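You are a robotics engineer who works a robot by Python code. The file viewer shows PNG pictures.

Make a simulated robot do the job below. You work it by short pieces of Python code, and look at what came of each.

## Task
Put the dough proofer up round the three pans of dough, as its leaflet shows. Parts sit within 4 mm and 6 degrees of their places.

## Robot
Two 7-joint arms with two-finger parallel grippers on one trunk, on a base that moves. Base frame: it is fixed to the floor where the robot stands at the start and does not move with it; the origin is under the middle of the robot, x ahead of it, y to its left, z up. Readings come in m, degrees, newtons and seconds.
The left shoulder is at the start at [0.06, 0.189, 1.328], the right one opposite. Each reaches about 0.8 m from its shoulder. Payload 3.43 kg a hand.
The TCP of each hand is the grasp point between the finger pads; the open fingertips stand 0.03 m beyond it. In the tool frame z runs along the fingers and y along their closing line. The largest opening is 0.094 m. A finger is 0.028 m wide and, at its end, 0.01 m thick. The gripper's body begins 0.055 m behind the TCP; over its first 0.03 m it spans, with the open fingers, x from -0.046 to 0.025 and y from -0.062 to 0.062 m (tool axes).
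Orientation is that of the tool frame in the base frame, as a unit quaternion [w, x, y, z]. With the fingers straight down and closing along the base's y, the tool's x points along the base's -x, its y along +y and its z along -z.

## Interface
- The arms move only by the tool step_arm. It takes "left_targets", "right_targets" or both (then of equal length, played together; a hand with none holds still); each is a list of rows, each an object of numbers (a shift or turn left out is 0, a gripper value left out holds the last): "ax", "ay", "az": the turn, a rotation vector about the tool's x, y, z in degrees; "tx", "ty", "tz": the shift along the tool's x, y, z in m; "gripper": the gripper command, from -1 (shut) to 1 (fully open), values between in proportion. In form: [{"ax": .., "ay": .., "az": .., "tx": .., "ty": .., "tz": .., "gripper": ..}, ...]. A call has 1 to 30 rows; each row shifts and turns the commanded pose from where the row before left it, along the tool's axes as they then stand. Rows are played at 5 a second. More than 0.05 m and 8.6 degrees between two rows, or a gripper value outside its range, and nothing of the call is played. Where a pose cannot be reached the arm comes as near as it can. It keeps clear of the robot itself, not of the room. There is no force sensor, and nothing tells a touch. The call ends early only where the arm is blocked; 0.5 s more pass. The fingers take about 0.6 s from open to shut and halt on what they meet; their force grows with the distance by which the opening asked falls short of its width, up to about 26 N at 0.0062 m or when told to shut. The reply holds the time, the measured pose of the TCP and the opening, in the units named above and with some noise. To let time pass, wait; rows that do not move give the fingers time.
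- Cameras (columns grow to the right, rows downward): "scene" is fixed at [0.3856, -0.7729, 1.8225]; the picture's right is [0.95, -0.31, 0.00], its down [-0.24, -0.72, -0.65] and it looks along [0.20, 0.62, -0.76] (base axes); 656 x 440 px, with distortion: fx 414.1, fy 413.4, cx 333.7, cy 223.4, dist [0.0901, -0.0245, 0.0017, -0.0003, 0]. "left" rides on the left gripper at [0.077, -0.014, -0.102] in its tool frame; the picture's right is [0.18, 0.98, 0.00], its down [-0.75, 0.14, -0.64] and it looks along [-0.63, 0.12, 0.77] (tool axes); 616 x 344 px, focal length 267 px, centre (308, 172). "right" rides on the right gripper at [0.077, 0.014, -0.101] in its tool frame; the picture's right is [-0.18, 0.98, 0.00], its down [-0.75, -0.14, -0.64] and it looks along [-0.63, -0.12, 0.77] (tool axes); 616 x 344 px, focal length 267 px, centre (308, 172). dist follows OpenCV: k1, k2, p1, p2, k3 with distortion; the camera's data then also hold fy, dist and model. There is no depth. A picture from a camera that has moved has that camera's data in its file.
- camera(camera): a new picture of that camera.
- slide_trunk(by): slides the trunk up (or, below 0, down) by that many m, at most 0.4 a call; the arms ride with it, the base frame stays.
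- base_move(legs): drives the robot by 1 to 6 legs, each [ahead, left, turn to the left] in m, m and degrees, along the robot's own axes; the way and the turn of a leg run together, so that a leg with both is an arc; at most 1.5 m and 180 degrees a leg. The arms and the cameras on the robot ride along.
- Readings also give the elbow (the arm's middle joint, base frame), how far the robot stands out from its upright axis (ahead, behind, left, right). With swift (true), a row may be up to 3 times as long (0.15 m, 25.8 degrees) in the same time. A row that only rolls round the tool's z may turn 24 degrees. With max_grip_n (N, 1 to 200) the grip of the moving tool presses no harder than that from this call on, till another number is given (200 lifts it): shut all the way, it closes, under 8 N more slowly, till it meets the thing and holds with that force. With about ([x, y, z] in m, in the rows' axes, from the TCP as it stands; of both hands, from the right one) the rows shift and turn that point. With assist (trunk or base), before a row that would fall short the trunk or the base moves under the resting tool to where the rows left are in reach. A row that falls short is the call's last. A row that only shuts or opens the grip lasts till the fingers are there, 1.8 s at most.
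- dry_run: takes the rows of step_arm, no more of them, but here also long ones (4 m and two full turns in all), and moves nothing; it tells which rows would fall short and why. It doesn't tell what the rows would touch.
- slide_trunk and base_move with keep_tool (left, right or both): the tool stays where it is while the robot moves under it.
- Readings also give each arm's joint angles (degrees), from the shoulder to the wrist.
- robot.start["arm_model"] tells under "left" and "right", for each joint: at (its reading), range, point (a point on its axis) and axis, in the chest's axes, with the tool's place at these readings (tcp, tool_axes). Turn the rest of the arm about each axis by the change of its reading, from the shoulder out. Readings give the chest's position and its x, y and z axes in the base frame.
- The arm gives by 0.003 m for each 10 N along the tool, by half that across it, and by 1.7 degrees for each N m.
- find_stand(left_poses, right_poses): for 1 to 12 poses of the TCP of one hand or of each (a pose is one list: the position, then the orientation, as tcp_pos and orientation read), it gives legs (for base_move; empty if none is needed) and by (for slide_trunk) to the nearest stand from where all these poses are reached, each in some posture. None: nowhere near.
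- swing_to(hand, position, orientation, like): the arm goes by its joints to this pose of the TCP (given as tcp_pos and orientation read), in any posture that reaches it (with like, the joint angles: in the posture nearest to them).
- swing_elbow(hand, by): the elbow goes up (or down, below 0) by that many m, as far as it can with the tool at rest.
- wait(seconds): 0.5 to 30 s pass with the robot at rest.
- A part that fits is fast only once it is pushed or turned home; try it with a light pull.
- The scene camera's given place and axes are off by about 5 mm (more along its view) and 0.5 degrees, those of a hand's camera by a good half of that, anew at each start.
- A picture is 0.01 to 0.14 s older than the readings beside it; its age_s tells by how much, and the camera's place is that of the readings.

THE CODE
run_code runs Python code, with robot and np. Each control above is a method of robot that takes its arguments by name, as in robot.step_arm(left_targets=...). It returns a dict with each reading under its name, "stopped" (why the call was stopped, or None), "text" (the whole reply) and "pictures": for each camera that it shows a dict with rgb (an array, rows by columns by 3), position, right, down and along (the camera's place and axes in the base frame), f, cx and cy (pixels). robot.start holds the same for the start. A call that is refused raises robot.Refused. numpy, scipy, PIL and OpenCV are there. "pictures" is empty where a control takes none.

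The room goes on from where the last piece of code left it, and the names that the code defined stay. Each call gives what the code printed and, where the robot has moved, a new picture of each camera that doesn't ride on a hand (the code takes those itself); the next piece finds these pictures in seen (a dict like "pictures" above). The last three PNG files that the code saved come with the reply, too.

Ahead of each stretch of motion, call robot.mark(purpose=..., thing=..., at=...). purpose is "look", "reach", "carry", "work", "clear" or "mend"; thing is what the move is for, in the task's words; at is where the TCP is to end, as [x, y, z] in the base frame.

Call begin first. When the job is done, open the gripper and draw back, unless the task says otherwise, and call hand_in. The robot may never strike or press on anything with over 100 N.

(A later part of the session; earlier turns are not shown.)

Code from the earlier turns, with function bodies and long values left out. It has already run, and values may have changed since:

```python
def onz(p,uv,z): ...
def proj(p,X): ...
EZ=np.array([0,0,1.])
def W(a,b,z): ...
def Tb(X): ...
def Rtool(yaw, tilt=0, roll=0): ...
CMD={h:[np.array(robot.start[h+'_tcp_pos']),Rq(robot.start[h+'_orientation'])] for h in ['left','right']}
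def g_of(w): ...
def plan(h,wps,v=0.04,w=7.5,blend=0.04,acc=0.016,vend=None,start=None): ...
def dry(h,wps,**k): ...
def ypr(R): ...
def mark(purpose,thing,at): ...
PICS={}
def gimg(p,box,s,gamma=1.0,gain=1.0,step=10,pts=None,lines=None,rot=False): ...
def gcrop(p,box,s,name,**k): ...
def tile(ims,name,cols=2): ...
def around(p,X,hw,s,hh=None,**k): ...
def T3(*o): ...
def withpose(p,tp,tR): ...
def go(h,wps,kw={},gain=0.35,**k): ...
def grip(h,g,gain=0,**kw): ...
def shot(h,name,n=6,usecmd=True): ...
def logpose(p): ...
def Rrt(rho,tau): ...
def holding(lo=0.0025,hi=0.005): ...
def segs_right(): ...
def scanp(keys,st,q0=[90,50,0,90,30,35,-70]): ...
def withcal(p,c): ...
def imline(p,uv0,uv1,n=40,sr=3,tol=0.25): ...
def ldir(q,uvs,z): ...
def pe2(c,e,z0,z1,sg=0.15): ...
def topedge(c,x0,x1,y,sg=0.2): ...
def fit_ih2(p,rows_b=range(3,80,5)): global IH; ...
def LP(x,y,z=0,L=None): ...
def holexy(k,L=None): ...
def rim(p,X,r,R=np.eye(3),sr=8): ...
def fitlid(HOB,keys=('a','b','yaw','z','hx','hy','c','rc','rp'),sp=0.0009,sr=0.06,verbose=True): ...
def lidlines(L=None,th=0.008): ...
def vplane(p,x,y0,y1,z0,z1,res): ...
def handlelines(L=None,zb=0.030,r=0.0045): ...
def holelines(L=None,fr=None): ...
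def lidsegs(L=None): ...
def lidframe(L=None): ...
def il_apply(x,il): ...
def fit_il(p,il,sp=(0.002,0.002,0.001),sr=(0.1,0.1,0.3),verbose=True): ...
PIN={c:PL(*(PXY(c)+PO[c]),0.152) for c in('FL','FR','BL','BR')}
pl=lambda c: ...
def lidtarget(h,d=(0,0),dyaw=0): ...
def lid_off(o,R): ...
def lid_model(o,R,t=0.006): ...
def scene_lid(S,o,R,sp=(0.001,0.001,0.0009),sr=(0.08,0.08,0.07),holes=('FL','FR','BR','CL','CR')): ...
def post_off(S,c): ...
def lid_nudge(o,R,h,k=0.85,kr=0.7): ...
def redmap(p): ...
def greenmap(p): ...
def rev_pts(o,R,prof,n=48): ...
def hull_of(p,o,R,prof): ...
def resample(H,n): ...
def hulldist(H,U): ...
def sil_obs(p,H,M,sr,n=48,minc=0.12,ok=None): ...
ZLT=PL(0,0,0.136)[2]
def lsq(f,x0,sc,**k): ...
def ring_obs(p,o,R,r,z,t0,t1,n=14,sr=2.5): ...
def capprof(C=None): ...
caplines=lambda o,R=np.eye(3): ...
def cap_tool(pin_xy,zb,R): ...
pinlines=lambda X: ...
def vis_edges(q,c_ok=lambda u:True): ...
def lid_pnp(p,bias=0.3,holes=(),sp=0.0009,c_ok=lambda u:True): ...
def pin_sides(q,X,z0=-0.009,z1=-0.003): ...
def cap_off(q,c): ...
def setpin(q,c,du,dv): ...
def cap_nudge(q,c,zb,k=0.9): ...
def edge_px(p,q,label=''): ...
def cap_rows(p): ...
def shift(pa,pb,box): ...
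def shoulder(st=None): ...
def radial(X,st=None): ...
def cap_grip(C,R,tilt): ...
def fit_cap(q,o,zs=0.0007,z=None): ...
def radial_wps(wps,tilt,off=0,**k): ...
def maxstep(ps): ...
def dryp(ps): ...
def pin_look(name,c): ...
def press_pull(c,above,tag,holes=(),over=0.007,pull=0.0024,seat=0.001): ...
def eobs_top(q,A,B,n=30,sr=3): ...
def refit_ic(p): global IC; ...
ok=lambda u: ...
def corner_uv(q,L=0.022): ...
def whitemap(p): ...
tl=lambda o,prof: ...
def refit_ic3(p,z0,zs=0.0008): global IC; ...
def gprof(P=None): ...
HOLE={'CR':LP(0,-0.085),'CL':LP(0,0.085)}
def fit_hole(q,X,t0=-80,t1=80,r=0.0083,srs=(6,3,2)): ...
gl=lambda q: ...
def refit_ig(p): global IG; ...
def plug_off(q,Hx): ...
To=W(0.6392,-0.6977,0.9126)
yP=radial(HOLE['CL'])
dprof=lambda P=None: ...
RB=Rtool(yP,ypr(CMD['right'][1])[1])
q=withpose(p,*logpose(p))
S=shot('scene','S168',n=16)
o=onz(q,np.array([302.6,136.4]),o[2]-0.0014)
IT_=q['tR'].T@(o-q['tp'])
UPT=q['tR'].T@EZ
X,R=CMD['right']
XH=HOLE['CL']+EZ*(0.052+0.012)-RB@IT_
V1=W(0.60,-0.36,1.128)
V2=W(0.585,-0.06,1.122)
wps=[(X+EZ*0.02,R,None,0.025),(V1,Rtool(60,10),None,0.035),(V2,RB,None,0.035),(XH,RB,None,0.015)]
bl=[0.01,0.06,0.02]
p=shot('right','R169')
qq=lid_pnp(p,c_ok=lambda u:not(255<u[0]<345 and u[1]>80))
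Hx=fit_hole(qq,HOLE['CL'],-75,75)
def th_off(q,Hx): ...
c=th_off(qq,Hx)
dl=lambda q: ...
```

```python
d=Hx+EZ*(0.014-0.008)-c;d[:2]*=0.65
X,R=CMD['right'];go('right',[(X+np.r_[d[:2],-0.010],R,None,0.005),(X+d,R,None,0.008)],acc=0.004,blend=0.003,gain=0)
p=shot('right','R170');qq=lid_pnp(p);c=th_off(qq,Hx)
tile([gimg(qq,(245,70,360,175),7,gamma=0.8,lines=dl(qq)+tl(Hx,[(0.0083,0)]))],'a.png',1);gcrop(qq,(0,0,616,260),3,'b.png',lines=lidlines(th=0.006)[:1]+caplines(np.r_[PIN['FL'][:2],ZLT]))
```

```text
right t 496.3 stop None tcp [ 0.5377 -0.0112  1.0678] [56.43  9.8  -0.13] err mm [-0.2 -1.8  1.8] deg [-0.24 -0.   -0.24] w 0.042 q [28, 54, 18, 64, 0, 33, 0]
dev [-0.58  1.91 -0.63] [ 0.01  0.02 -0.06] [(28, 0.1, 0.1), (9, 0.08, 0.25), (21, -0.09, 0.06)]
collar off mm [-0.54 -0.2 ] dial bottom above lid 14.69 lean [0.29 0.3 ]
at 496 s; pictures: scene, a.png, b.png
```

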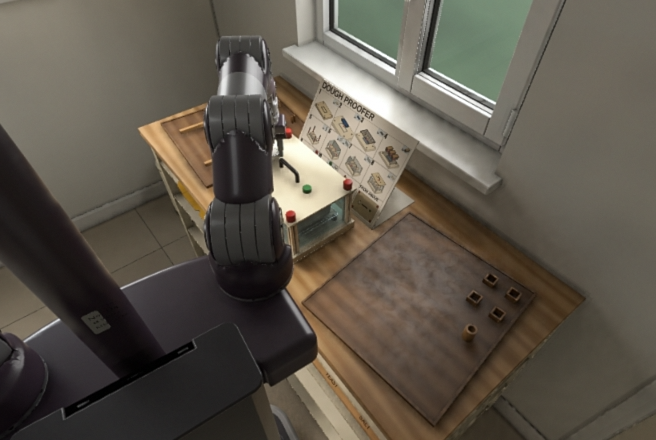

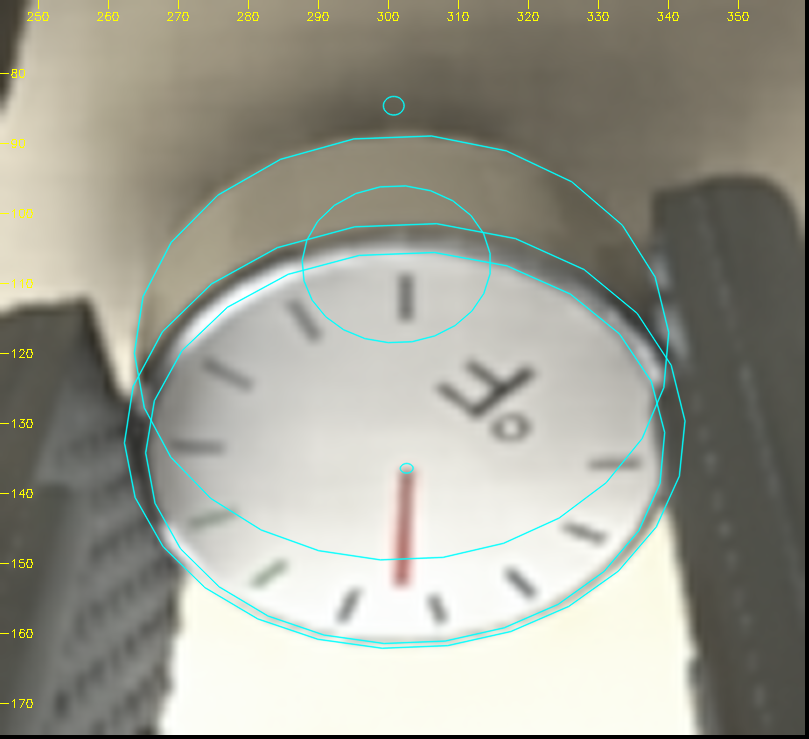

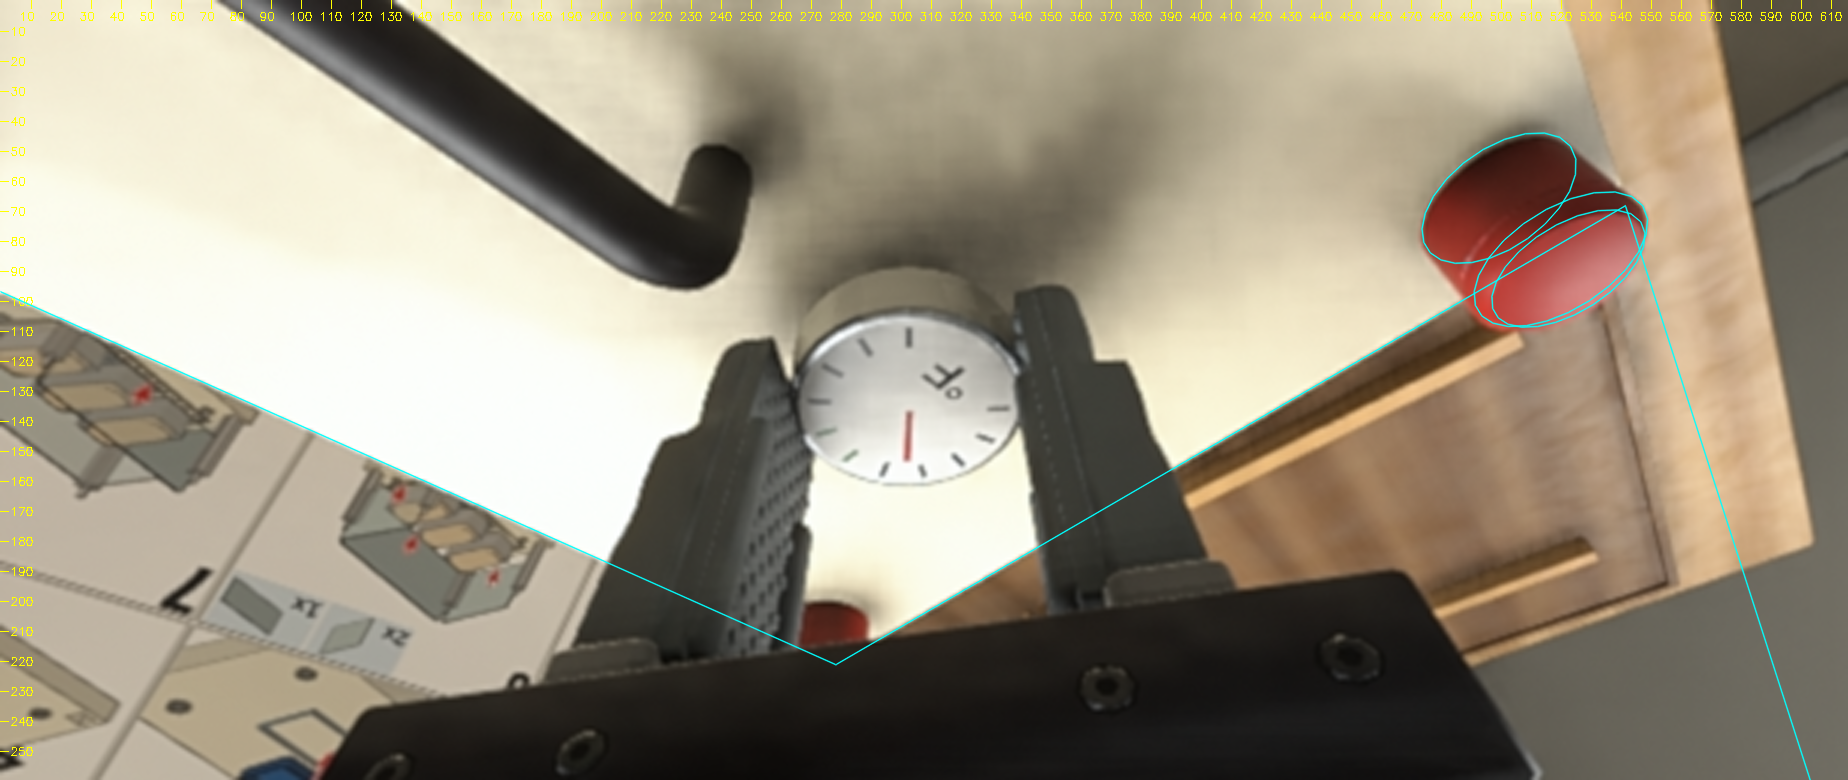

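```python
d=Hx+EZ*(0.004-0.008)-c;d[:2]*=0.5
X,R=CMD['right'];go('right',[(X+np.r_[d[:2],-0.003],R,None,0.002),(X+d,R,None,0.0025)],acc=0.004,blend=0.0005,gain=0)
p=shot('right','R171');qq=lid_pnp(p);c=th_off(qq,Hx);print('dial in hand',shift(PICS['R170'],p,(280,112,330,156)))
tile([gimg(qq,(245,70,360,175),7,gamma=0.8,lines=dl(qq))],'a.png',1)
```

```text
right t 497.6 stop None tcp [ 0.5389 -0.0113  1.0573] [56.41  9.82 -0.06] err mm [ 0.9 -2.   2. ] deg [-0.18  0.05 -0.25] w 0.042 q [28, 55, 19, 64, 0, 32, 0]
dev [-0.74  1.32 -0.25] [ 0.01 -0.    0.02] [(30, 0.08, 0.1), (7, 0.01, 0.11), (21, -0.11, 0.12)]
collar off mm [ 0.56 -0.83] dial bottom above lid 4.6 lean [0.31 0.24]
dial in hand [0.01 0.01]
at 498 s; pictures: scene, a.png
```

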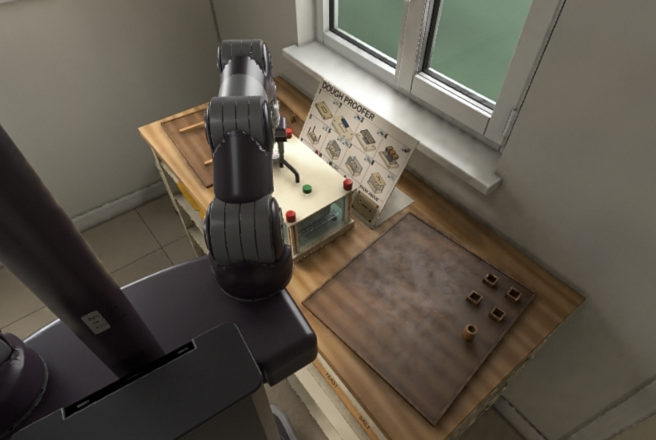

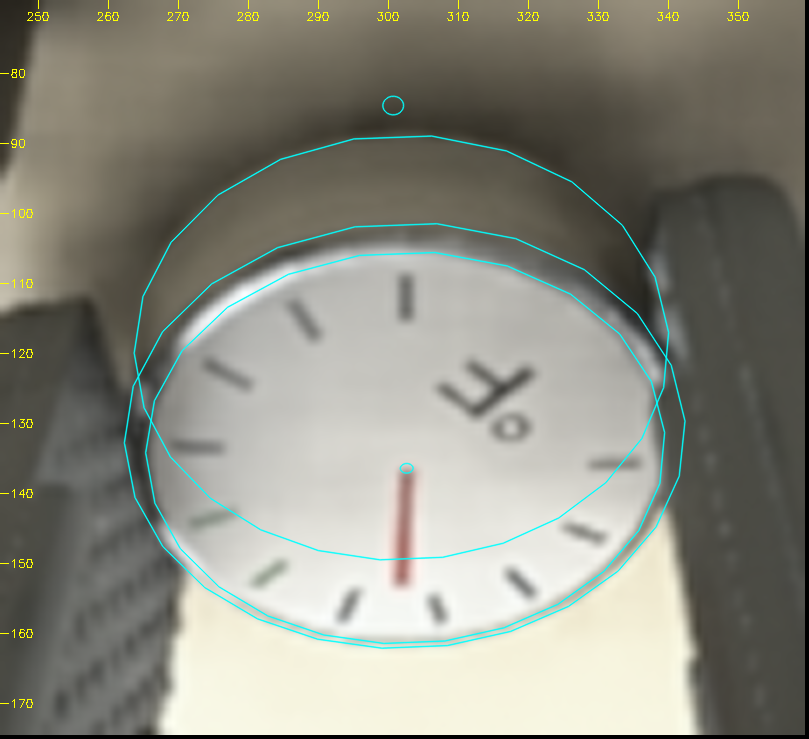

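```python
mark('work','thermometer',HOLE['CL']+EZ*0.012-RB@IT_)
X,R=CMD['right'];Xt=X+W(-0.0003,0.0004,0)
go('right',[(Xt-EZ*0.0105,R,None,0.003)],acc=0.004,gain=0)
pa=shot('right','R172');qa=lid_pnp(pa);c=th_off(qa,Hx);print('dial in hand',shift(PICS['R170'],pa,(280,112,330,156)))
go('right',[(Xt-EZ*0.0022,R,None,0.003)],acc=0.004,gain=0)
pb=shot('right','R173');qb=lid_pnp(pb);c=th_off(qb,Hx);print('dial in hand',shift(PICS['R170'],pb,(280,112,330,156)))
Xh=LP(0,0.04,0.015);print('handle shift',shift(pa,pb,(190,45,258,112)),'per mm',(proj(qa,Xh-EZ*0.001)[0]-proj(qa,Xh)[0]).round(2))
tile([gimg(pa,(170,40,380,180),4.3,gamma=0.7),gimg(pb,(170,40,380,180),4.3,gamma=0.7)],'a.png')
```

```text
right t 498.6 stop None tcp [ 0.5374 -0.0098  1.0551] [56.4  10.25 -0.17] err mm [-0.4 -0.9 10.3] deg [ 0.12 -0.28 -0.28] w 0.042 q [28, 56, 19, 63, 0, 32, 0]
dev [ 0.43  0.28 -1.01] [ 0.01 -0.   -0.  ] [(29, 0.03, 0.11), (10, 0.02, 0.11), (21, -0.03, 0.07)]
collar off mm [ 0.44 -0.13] dial bottom above lid 1.62 lean [-0.02 -0.06]
dial in hand [-0.03  0.02]
right t 499.6 stop None tcp [ 0.5378 -0.0091  1.0542] [56.44  9.87 -0.24] err mm [ 0.  -0.2  1.1] deg [-0.24 -0.13 -0.25] w 0.042 q [28, 56, 19, 63, 0, 32, 0]
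dev [-0.03  0.83 -0.07] [ 0.03  0.01 -0.01] [(29, -0.0, 0.13), (9, -0.0, 0.14), (21, -0.04, 0.05)]
collar off mm [0.28 0.87] dial bottom above lid 1.64 lean [0.14 0.28]
dial in hand [-0.02 -0.  ]
handle shift [-1.43 -1.88] per mm [ 0.31 -1.24]
at 500 s; pictures: scene, a.png
```

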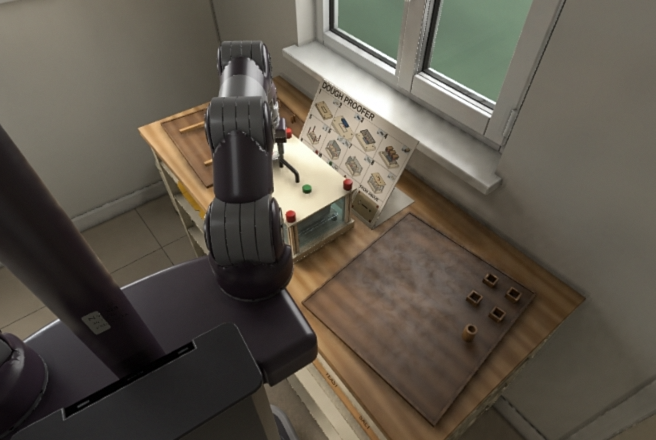

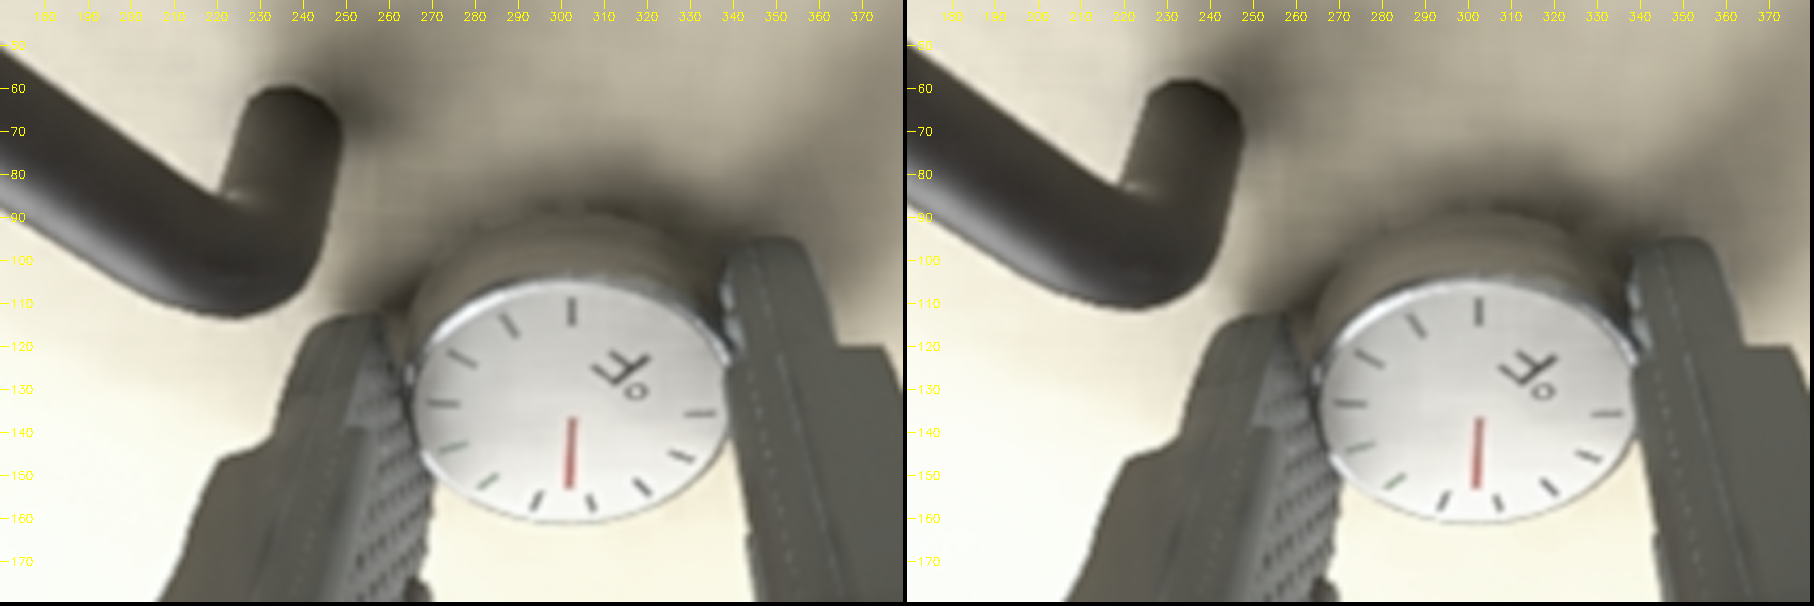

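```python
q168=withpose(PICS['R168'],*logpose(PICS['R168']))
print('holder top',T3((q168,(298.6,69.7)),(PICS['S168'],(471.2,328.5))))
go('right',[(Xt+EZ*0.0002,R,None,0.002)],acc=0.004,gain=0)
pc=shot('right','R174');qc=lid_pnp(pc);c=th_off(qc,Hx);print('handle shift',shift(pb,pc,(190,45,258,112)))
tile([gimg(pb,(170,40,380,180),4.3,gamma=0.7),gimg(pc,(170,40,380,180),4.3,gamma=0.7)],'a.png')
```

```text
holder top (array([ 0.6394, -0.6996,  0.9014]), [0.4, 0.4])
right t 500.2 stop None tcp [ 0.5382 -0.0104  1.0566] [56.42  9.89 -0.18] err mm [ 0.4 -1.5  1.1] deg [-0.19 -0.09 -0.26] w 0.042 q [28, 55, 19, 64, 0, 33, 0]
dev [-0.27  1.62 -0.65] [ 0.02  0.01 -0.01] [(30, 0.09, 0.12), (8, 0.02, 0.07), (21, -0.09, 0.07)]
collar off mm [0.34 0.42] dial bottom above lid 3.51 lean [0.19 0.24]
handle shift [ 1.24 -2.64]
at 500 s; pictures: scene, a.png
```

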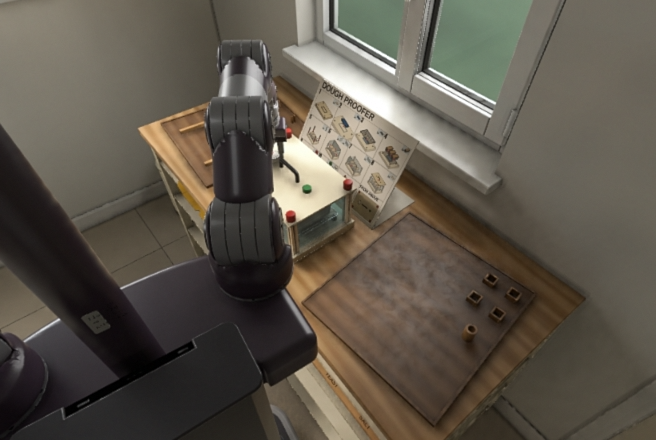

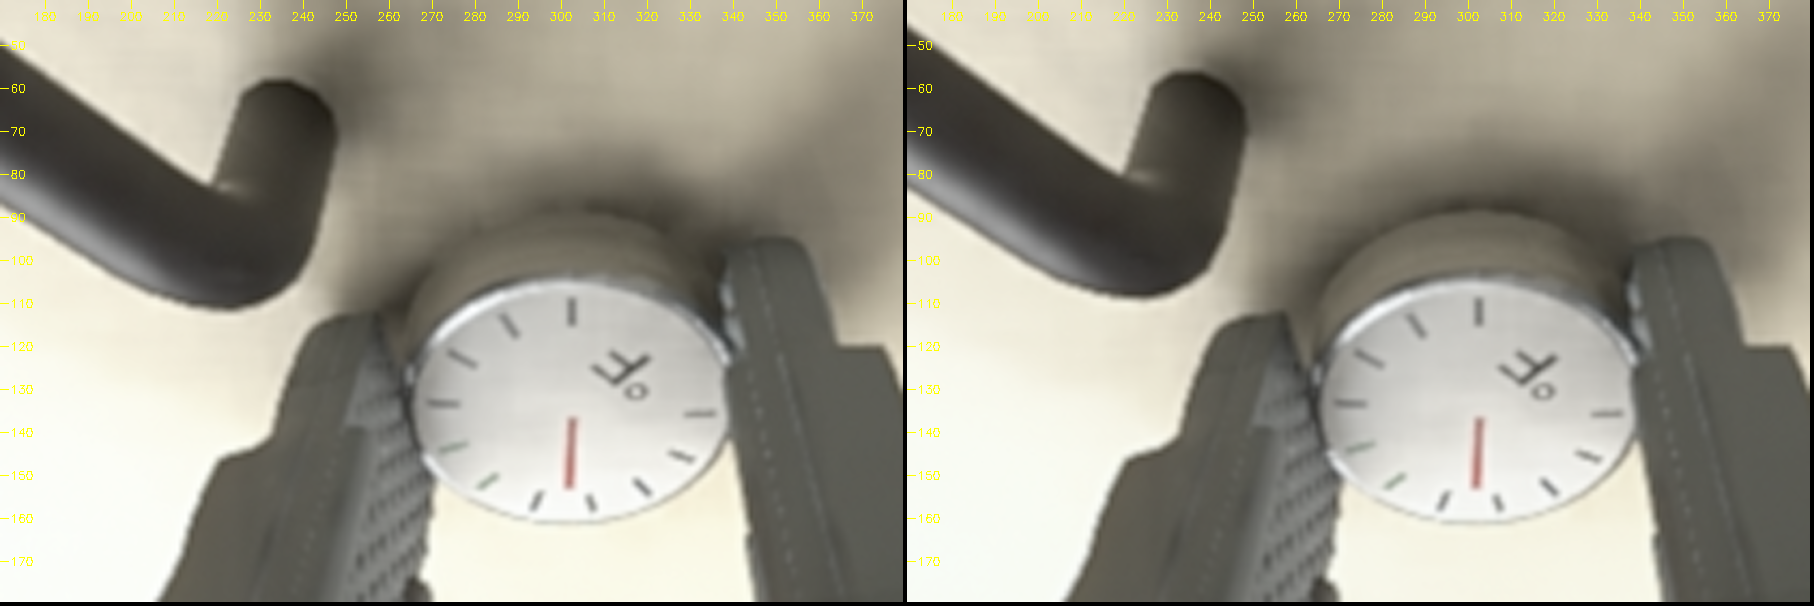

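```python
go('right',[(Xt-EZ*0.0042,R,None,0.003)],acc=0.004,gain=0)
p=shot('right','R175');qq=lid_pnp(p);c=th_off(qq,Hx)
X,R=CMD['right'];XE=W(0.335,-0.11,1.17)
wps=[(X+EZ*0.065,R,None,0.02),(XE,Rtool(35,10),1.0,0.035)]
dry('right',wps,blend=0.02)
mark('clear','thermometer',XE)
grip('right',g_of(0.056));pr=shot('right','R176')
go('right',wps,blend=0.02)
p=shot('right','R177');S=shot('scene','S177',n=24)
gcrop(p,(0,0,616,300),3,'a.png');gcrop(S,(215,110,380,275),9,'b.png')
tile([gimg(PICS['R175'],(170,40,380,180),4.3,gamma=0.7),gimg(pr,(170,40,380,180),4.3,gamma=0.7)],'c.png')
```

```text
right t 500.9 stop None tcp [ 0.5382 -0.0108  1.0549] [56.42 10.1  -0.26] err mm [ 0.4 -1.9  3.7] deg [-0.05 -0.27 -0.27] w 0.042 q [28, 56, 19, 63, 0, 32, 0]
dev [-0.46  1.32 -0.77] [ 0.03  0.01 -0.  ] [(30, 0.06, 0.12), (10, 0.0, 0.15), (21, -0.07, 0.07)]
collar off mm [ 0.29 -0.23] dial bottom above lid 1.62 lean [0.01 0.09]
12 rows; every row is in reach
right t 501.6 stop None tcp [ 0.538  -0.0109  1.0527] [56.43 10.05 -0.18] err mm [ 0.2 -2.   1.6] deg [-0.05 -0.18 -0.25] w 0.0563 q [28, 56, 19, 63, 0, 32, 0]
right t 505.0 stop None tcp [ 0.3357 -0.1111  1.1697] [35.   10.33 -0.12] err mm [ 0.7 -1.1 -0.3] deg [ 0.1  -0.34 -0.02] w 0.0922 q [6, 10, 33, 106, -17, 25, 58]
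at 505 s; pictures: scene, a.png, b.png, c.png
```

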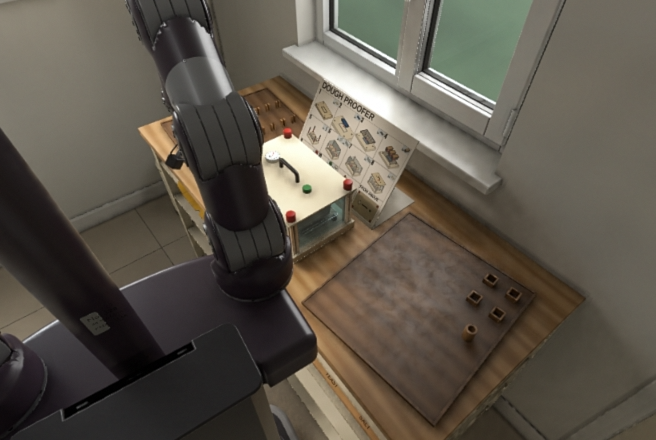

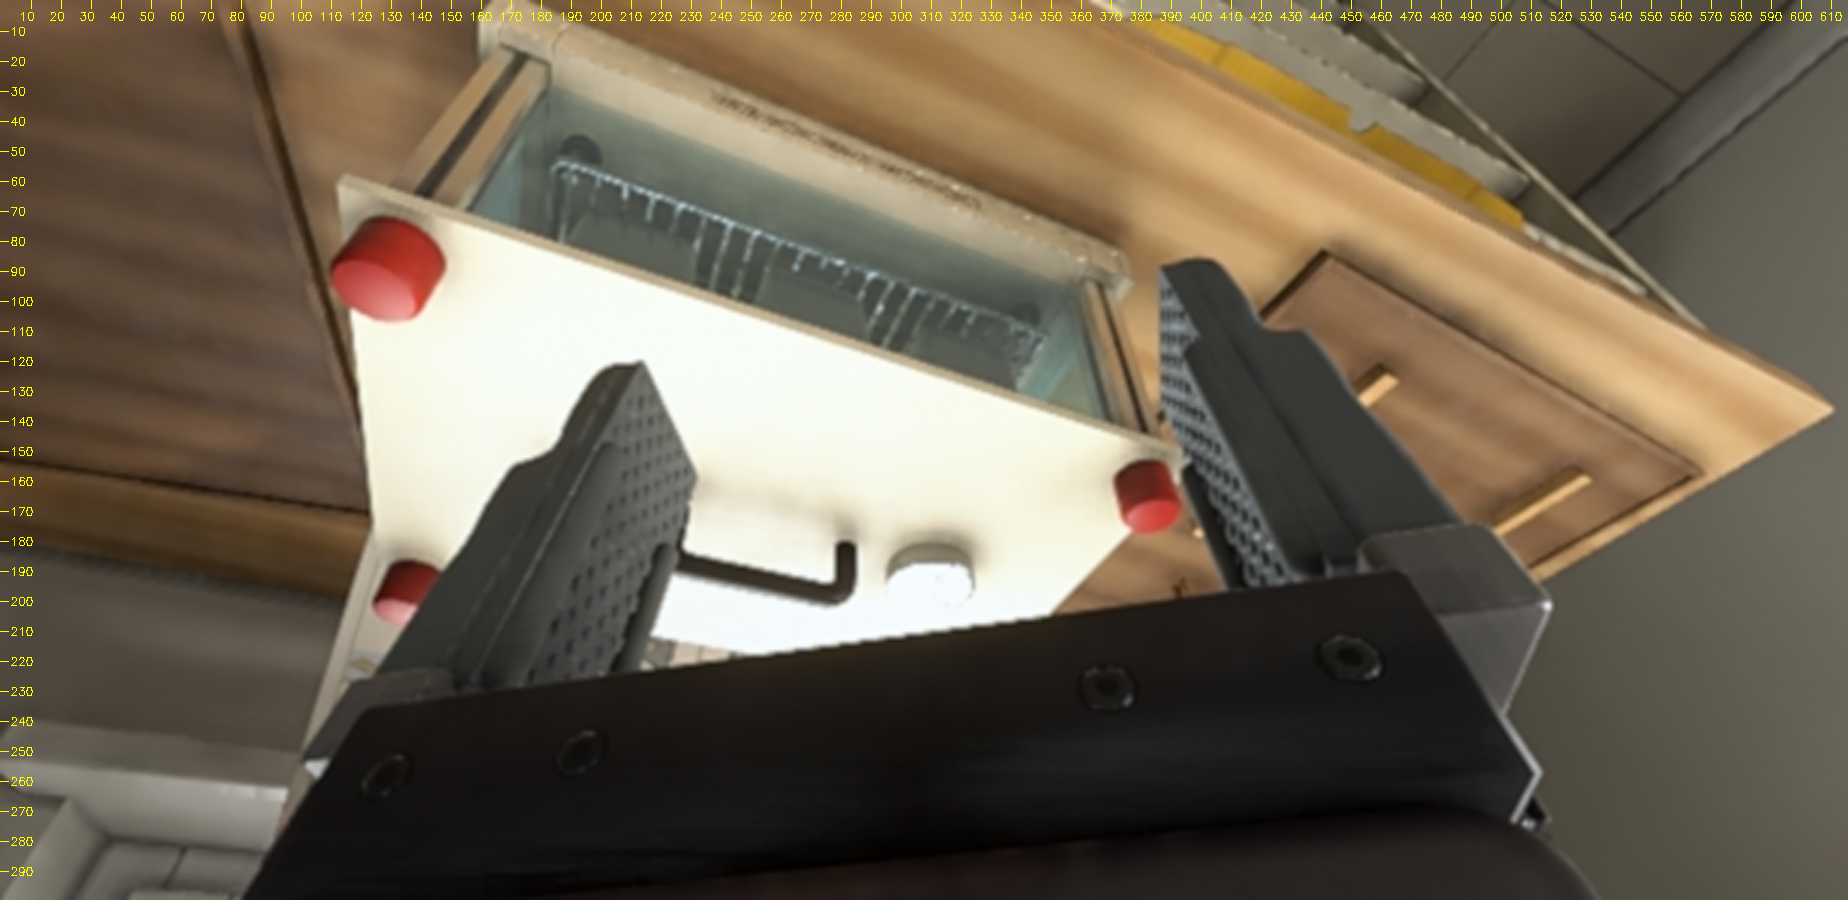

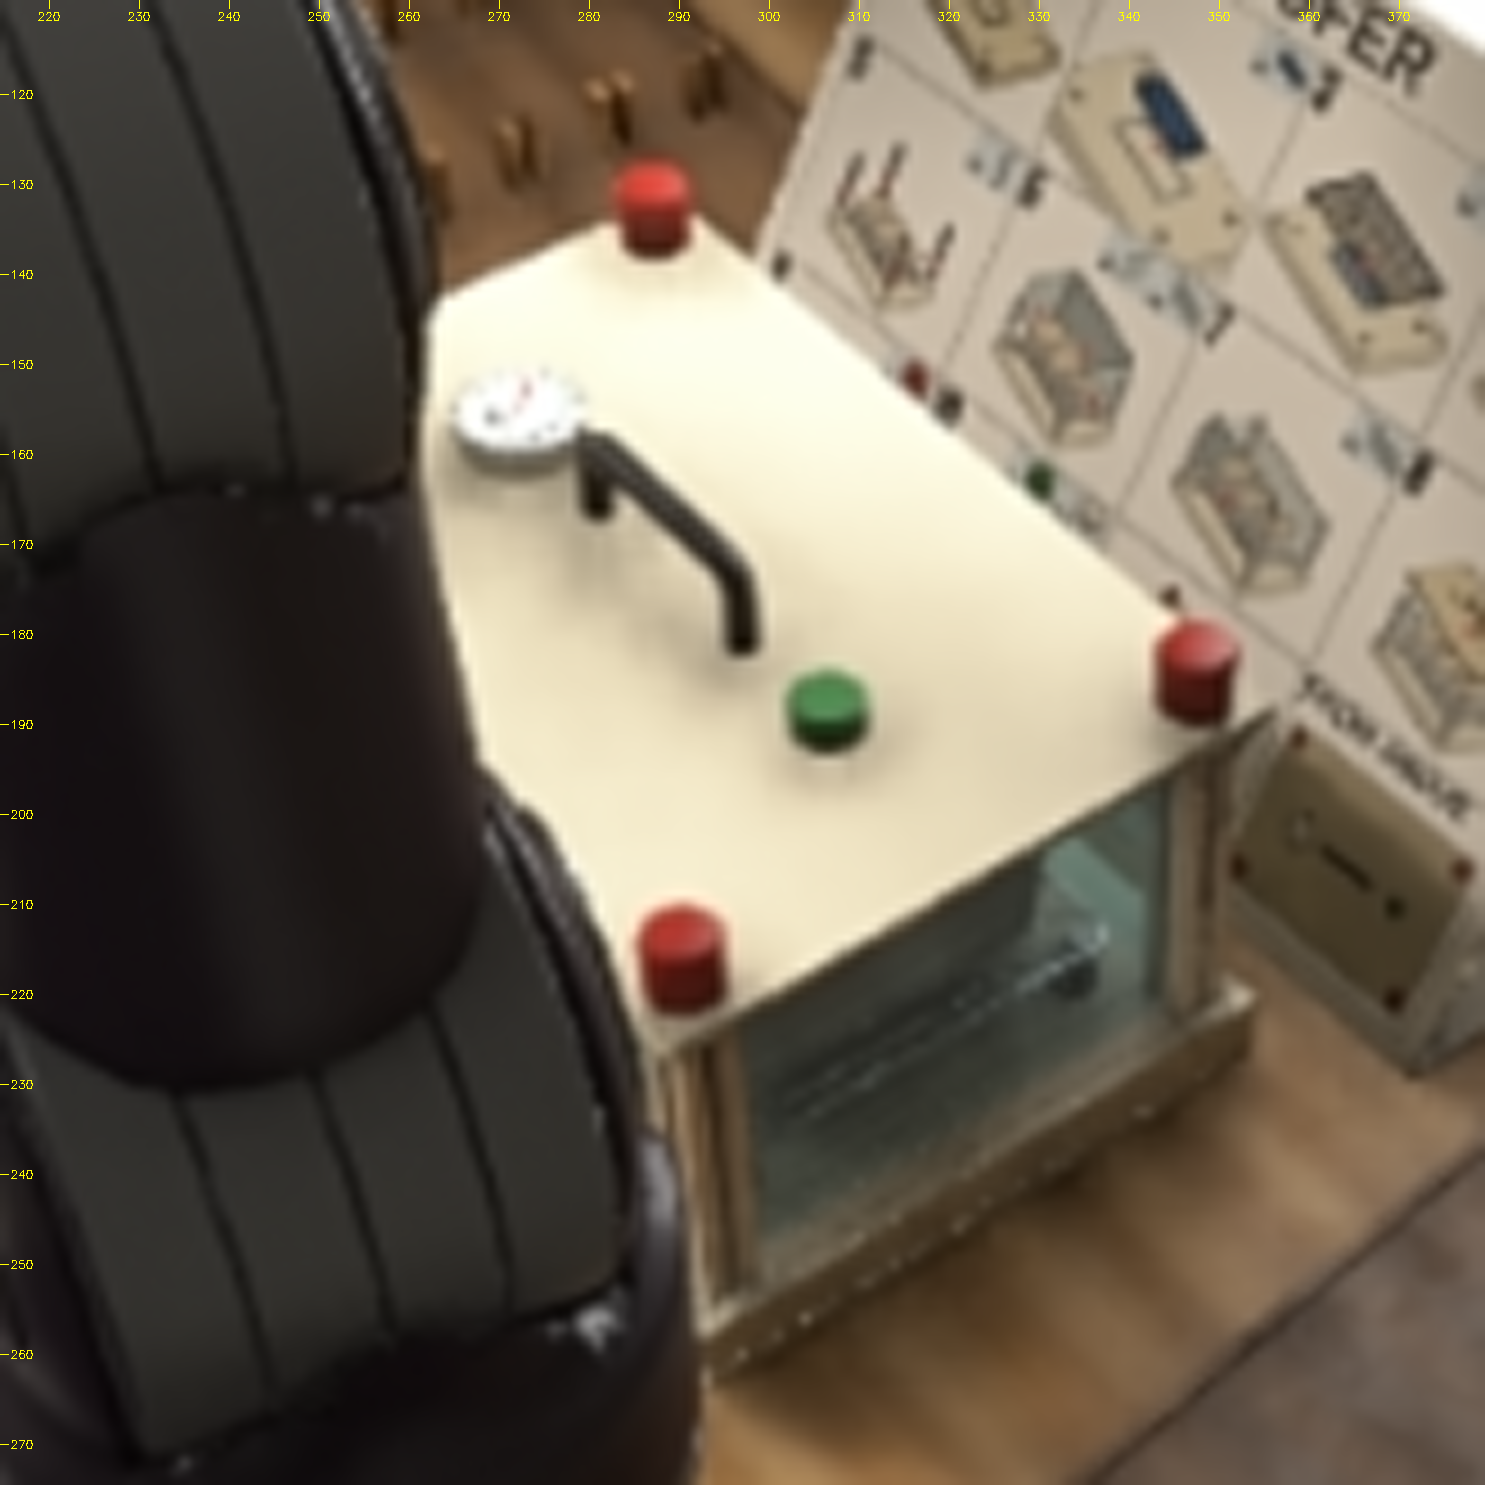

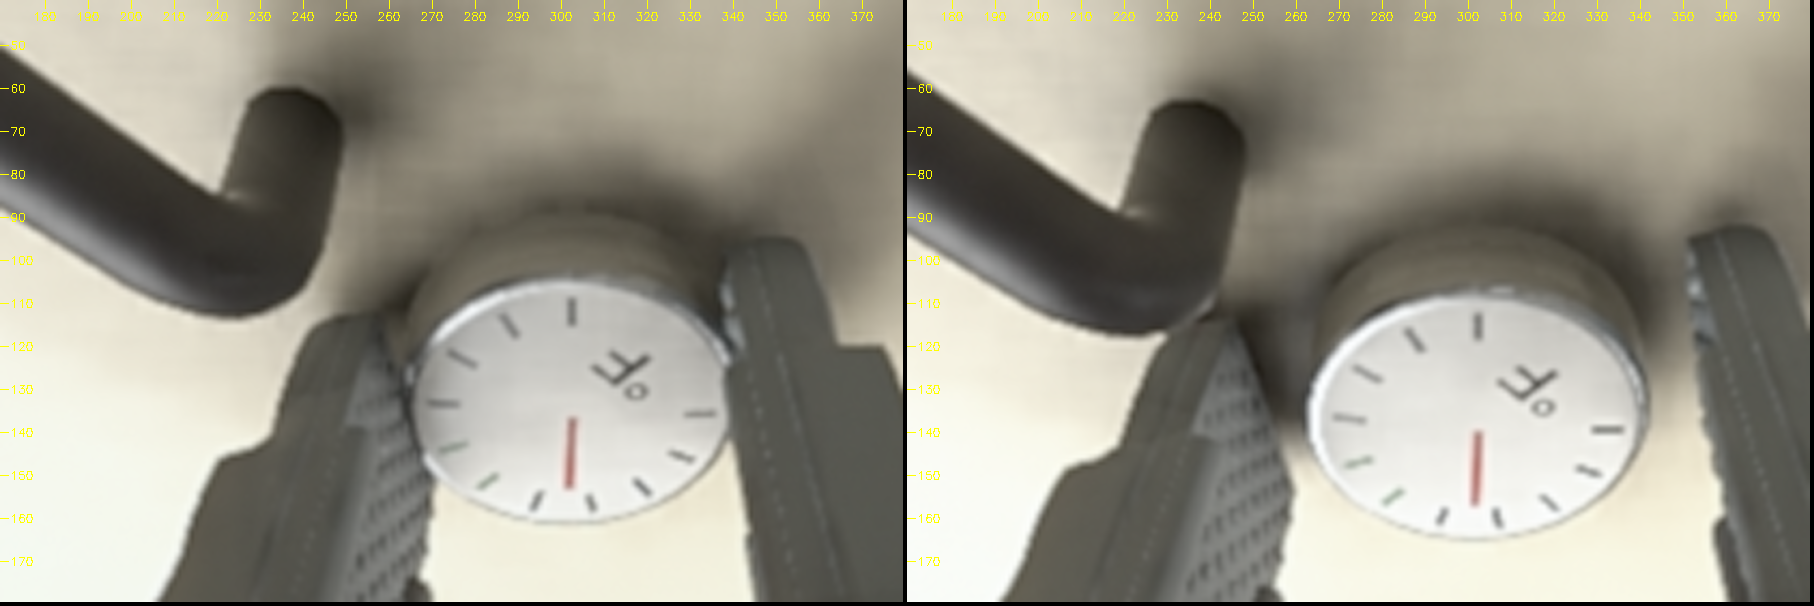

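```python
from PIL import Image
r = robot.camera(camera="scene")
im = Image.fromarray(r["pictures"]["scene"]["rgb"])
im.resize((im.width*2, im.height*2), Image.LANCZOS).save("final_scene.png")
r2 = robot.camera(camera="right")
im2 = Image.fromarray(r2["pictures"]["right"]["rgb"])
im2.resize((im2.width*2, im2.height*2), Image.LANCZOS).save("final_right.png")
print(r2["text"][:1500])
```

```text
taken
at 505 s; pictures: final_scene.png, final_right.png
```

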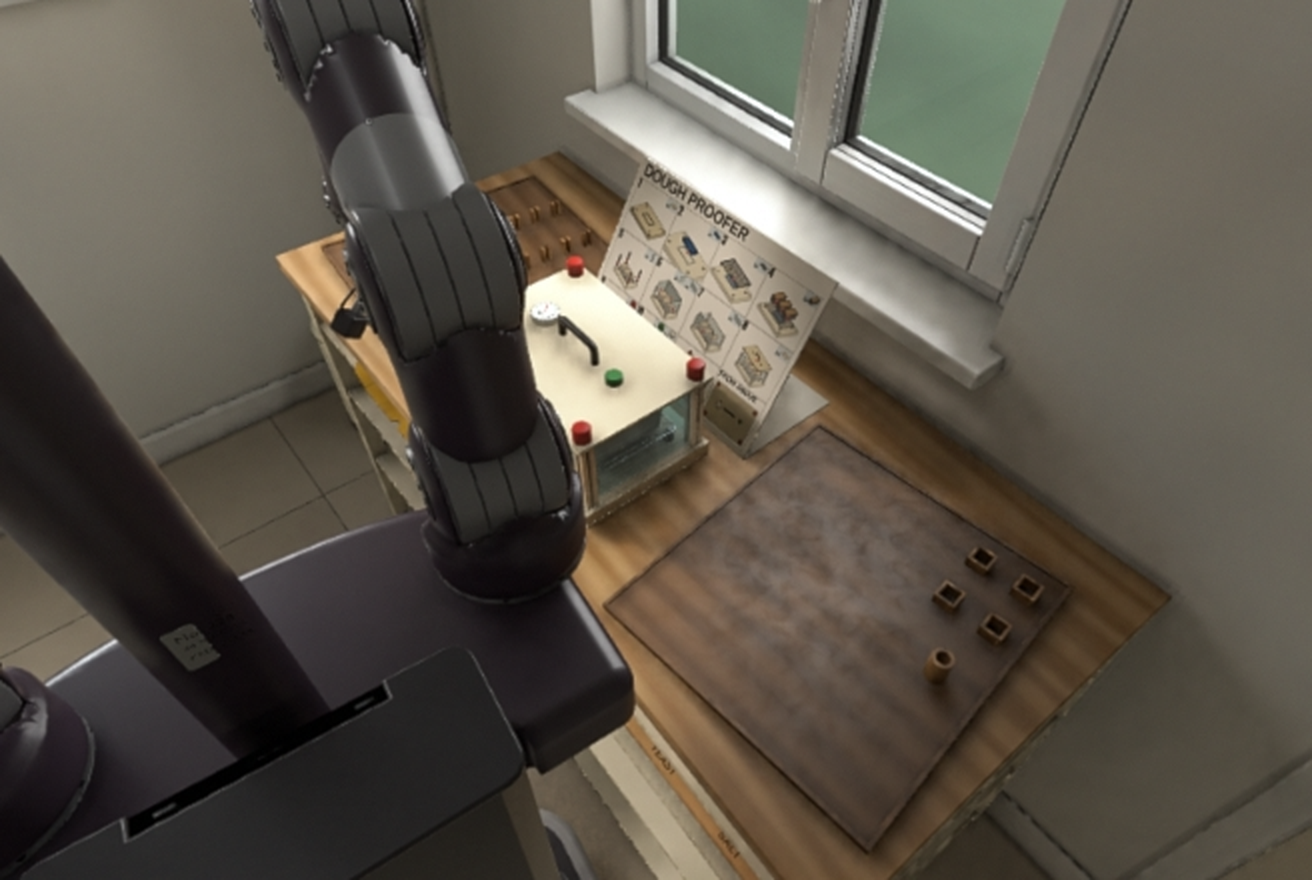

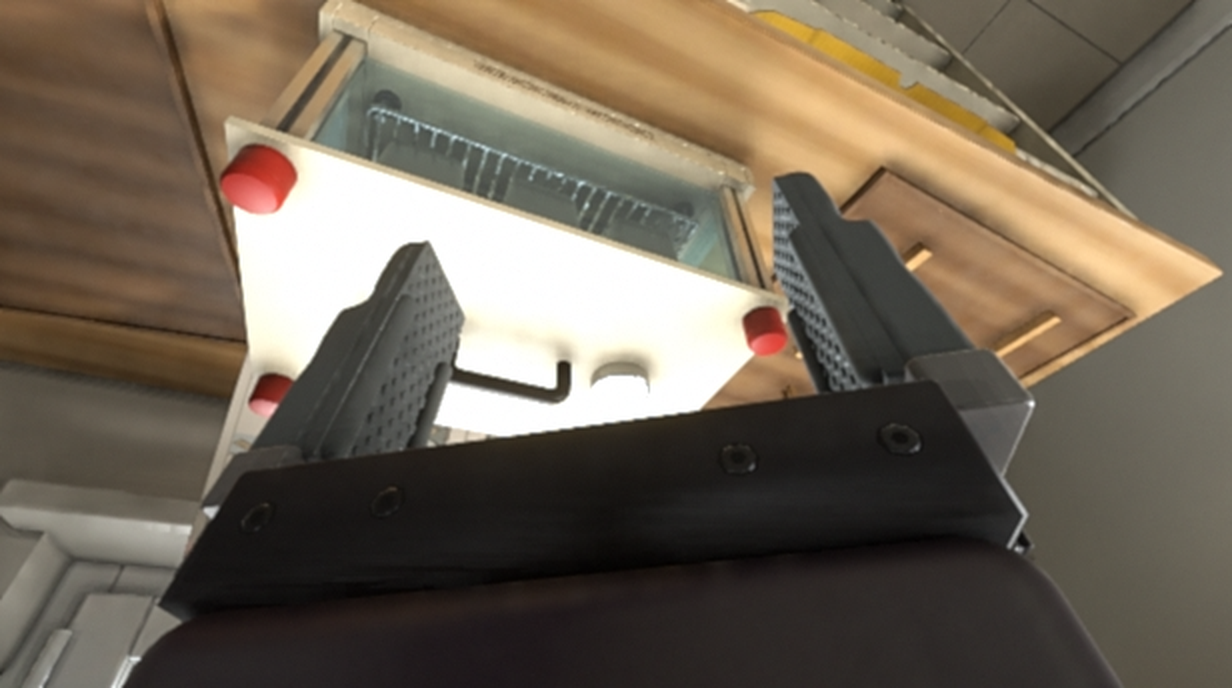

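Request:
hand_in()

```text
Handed in.
```

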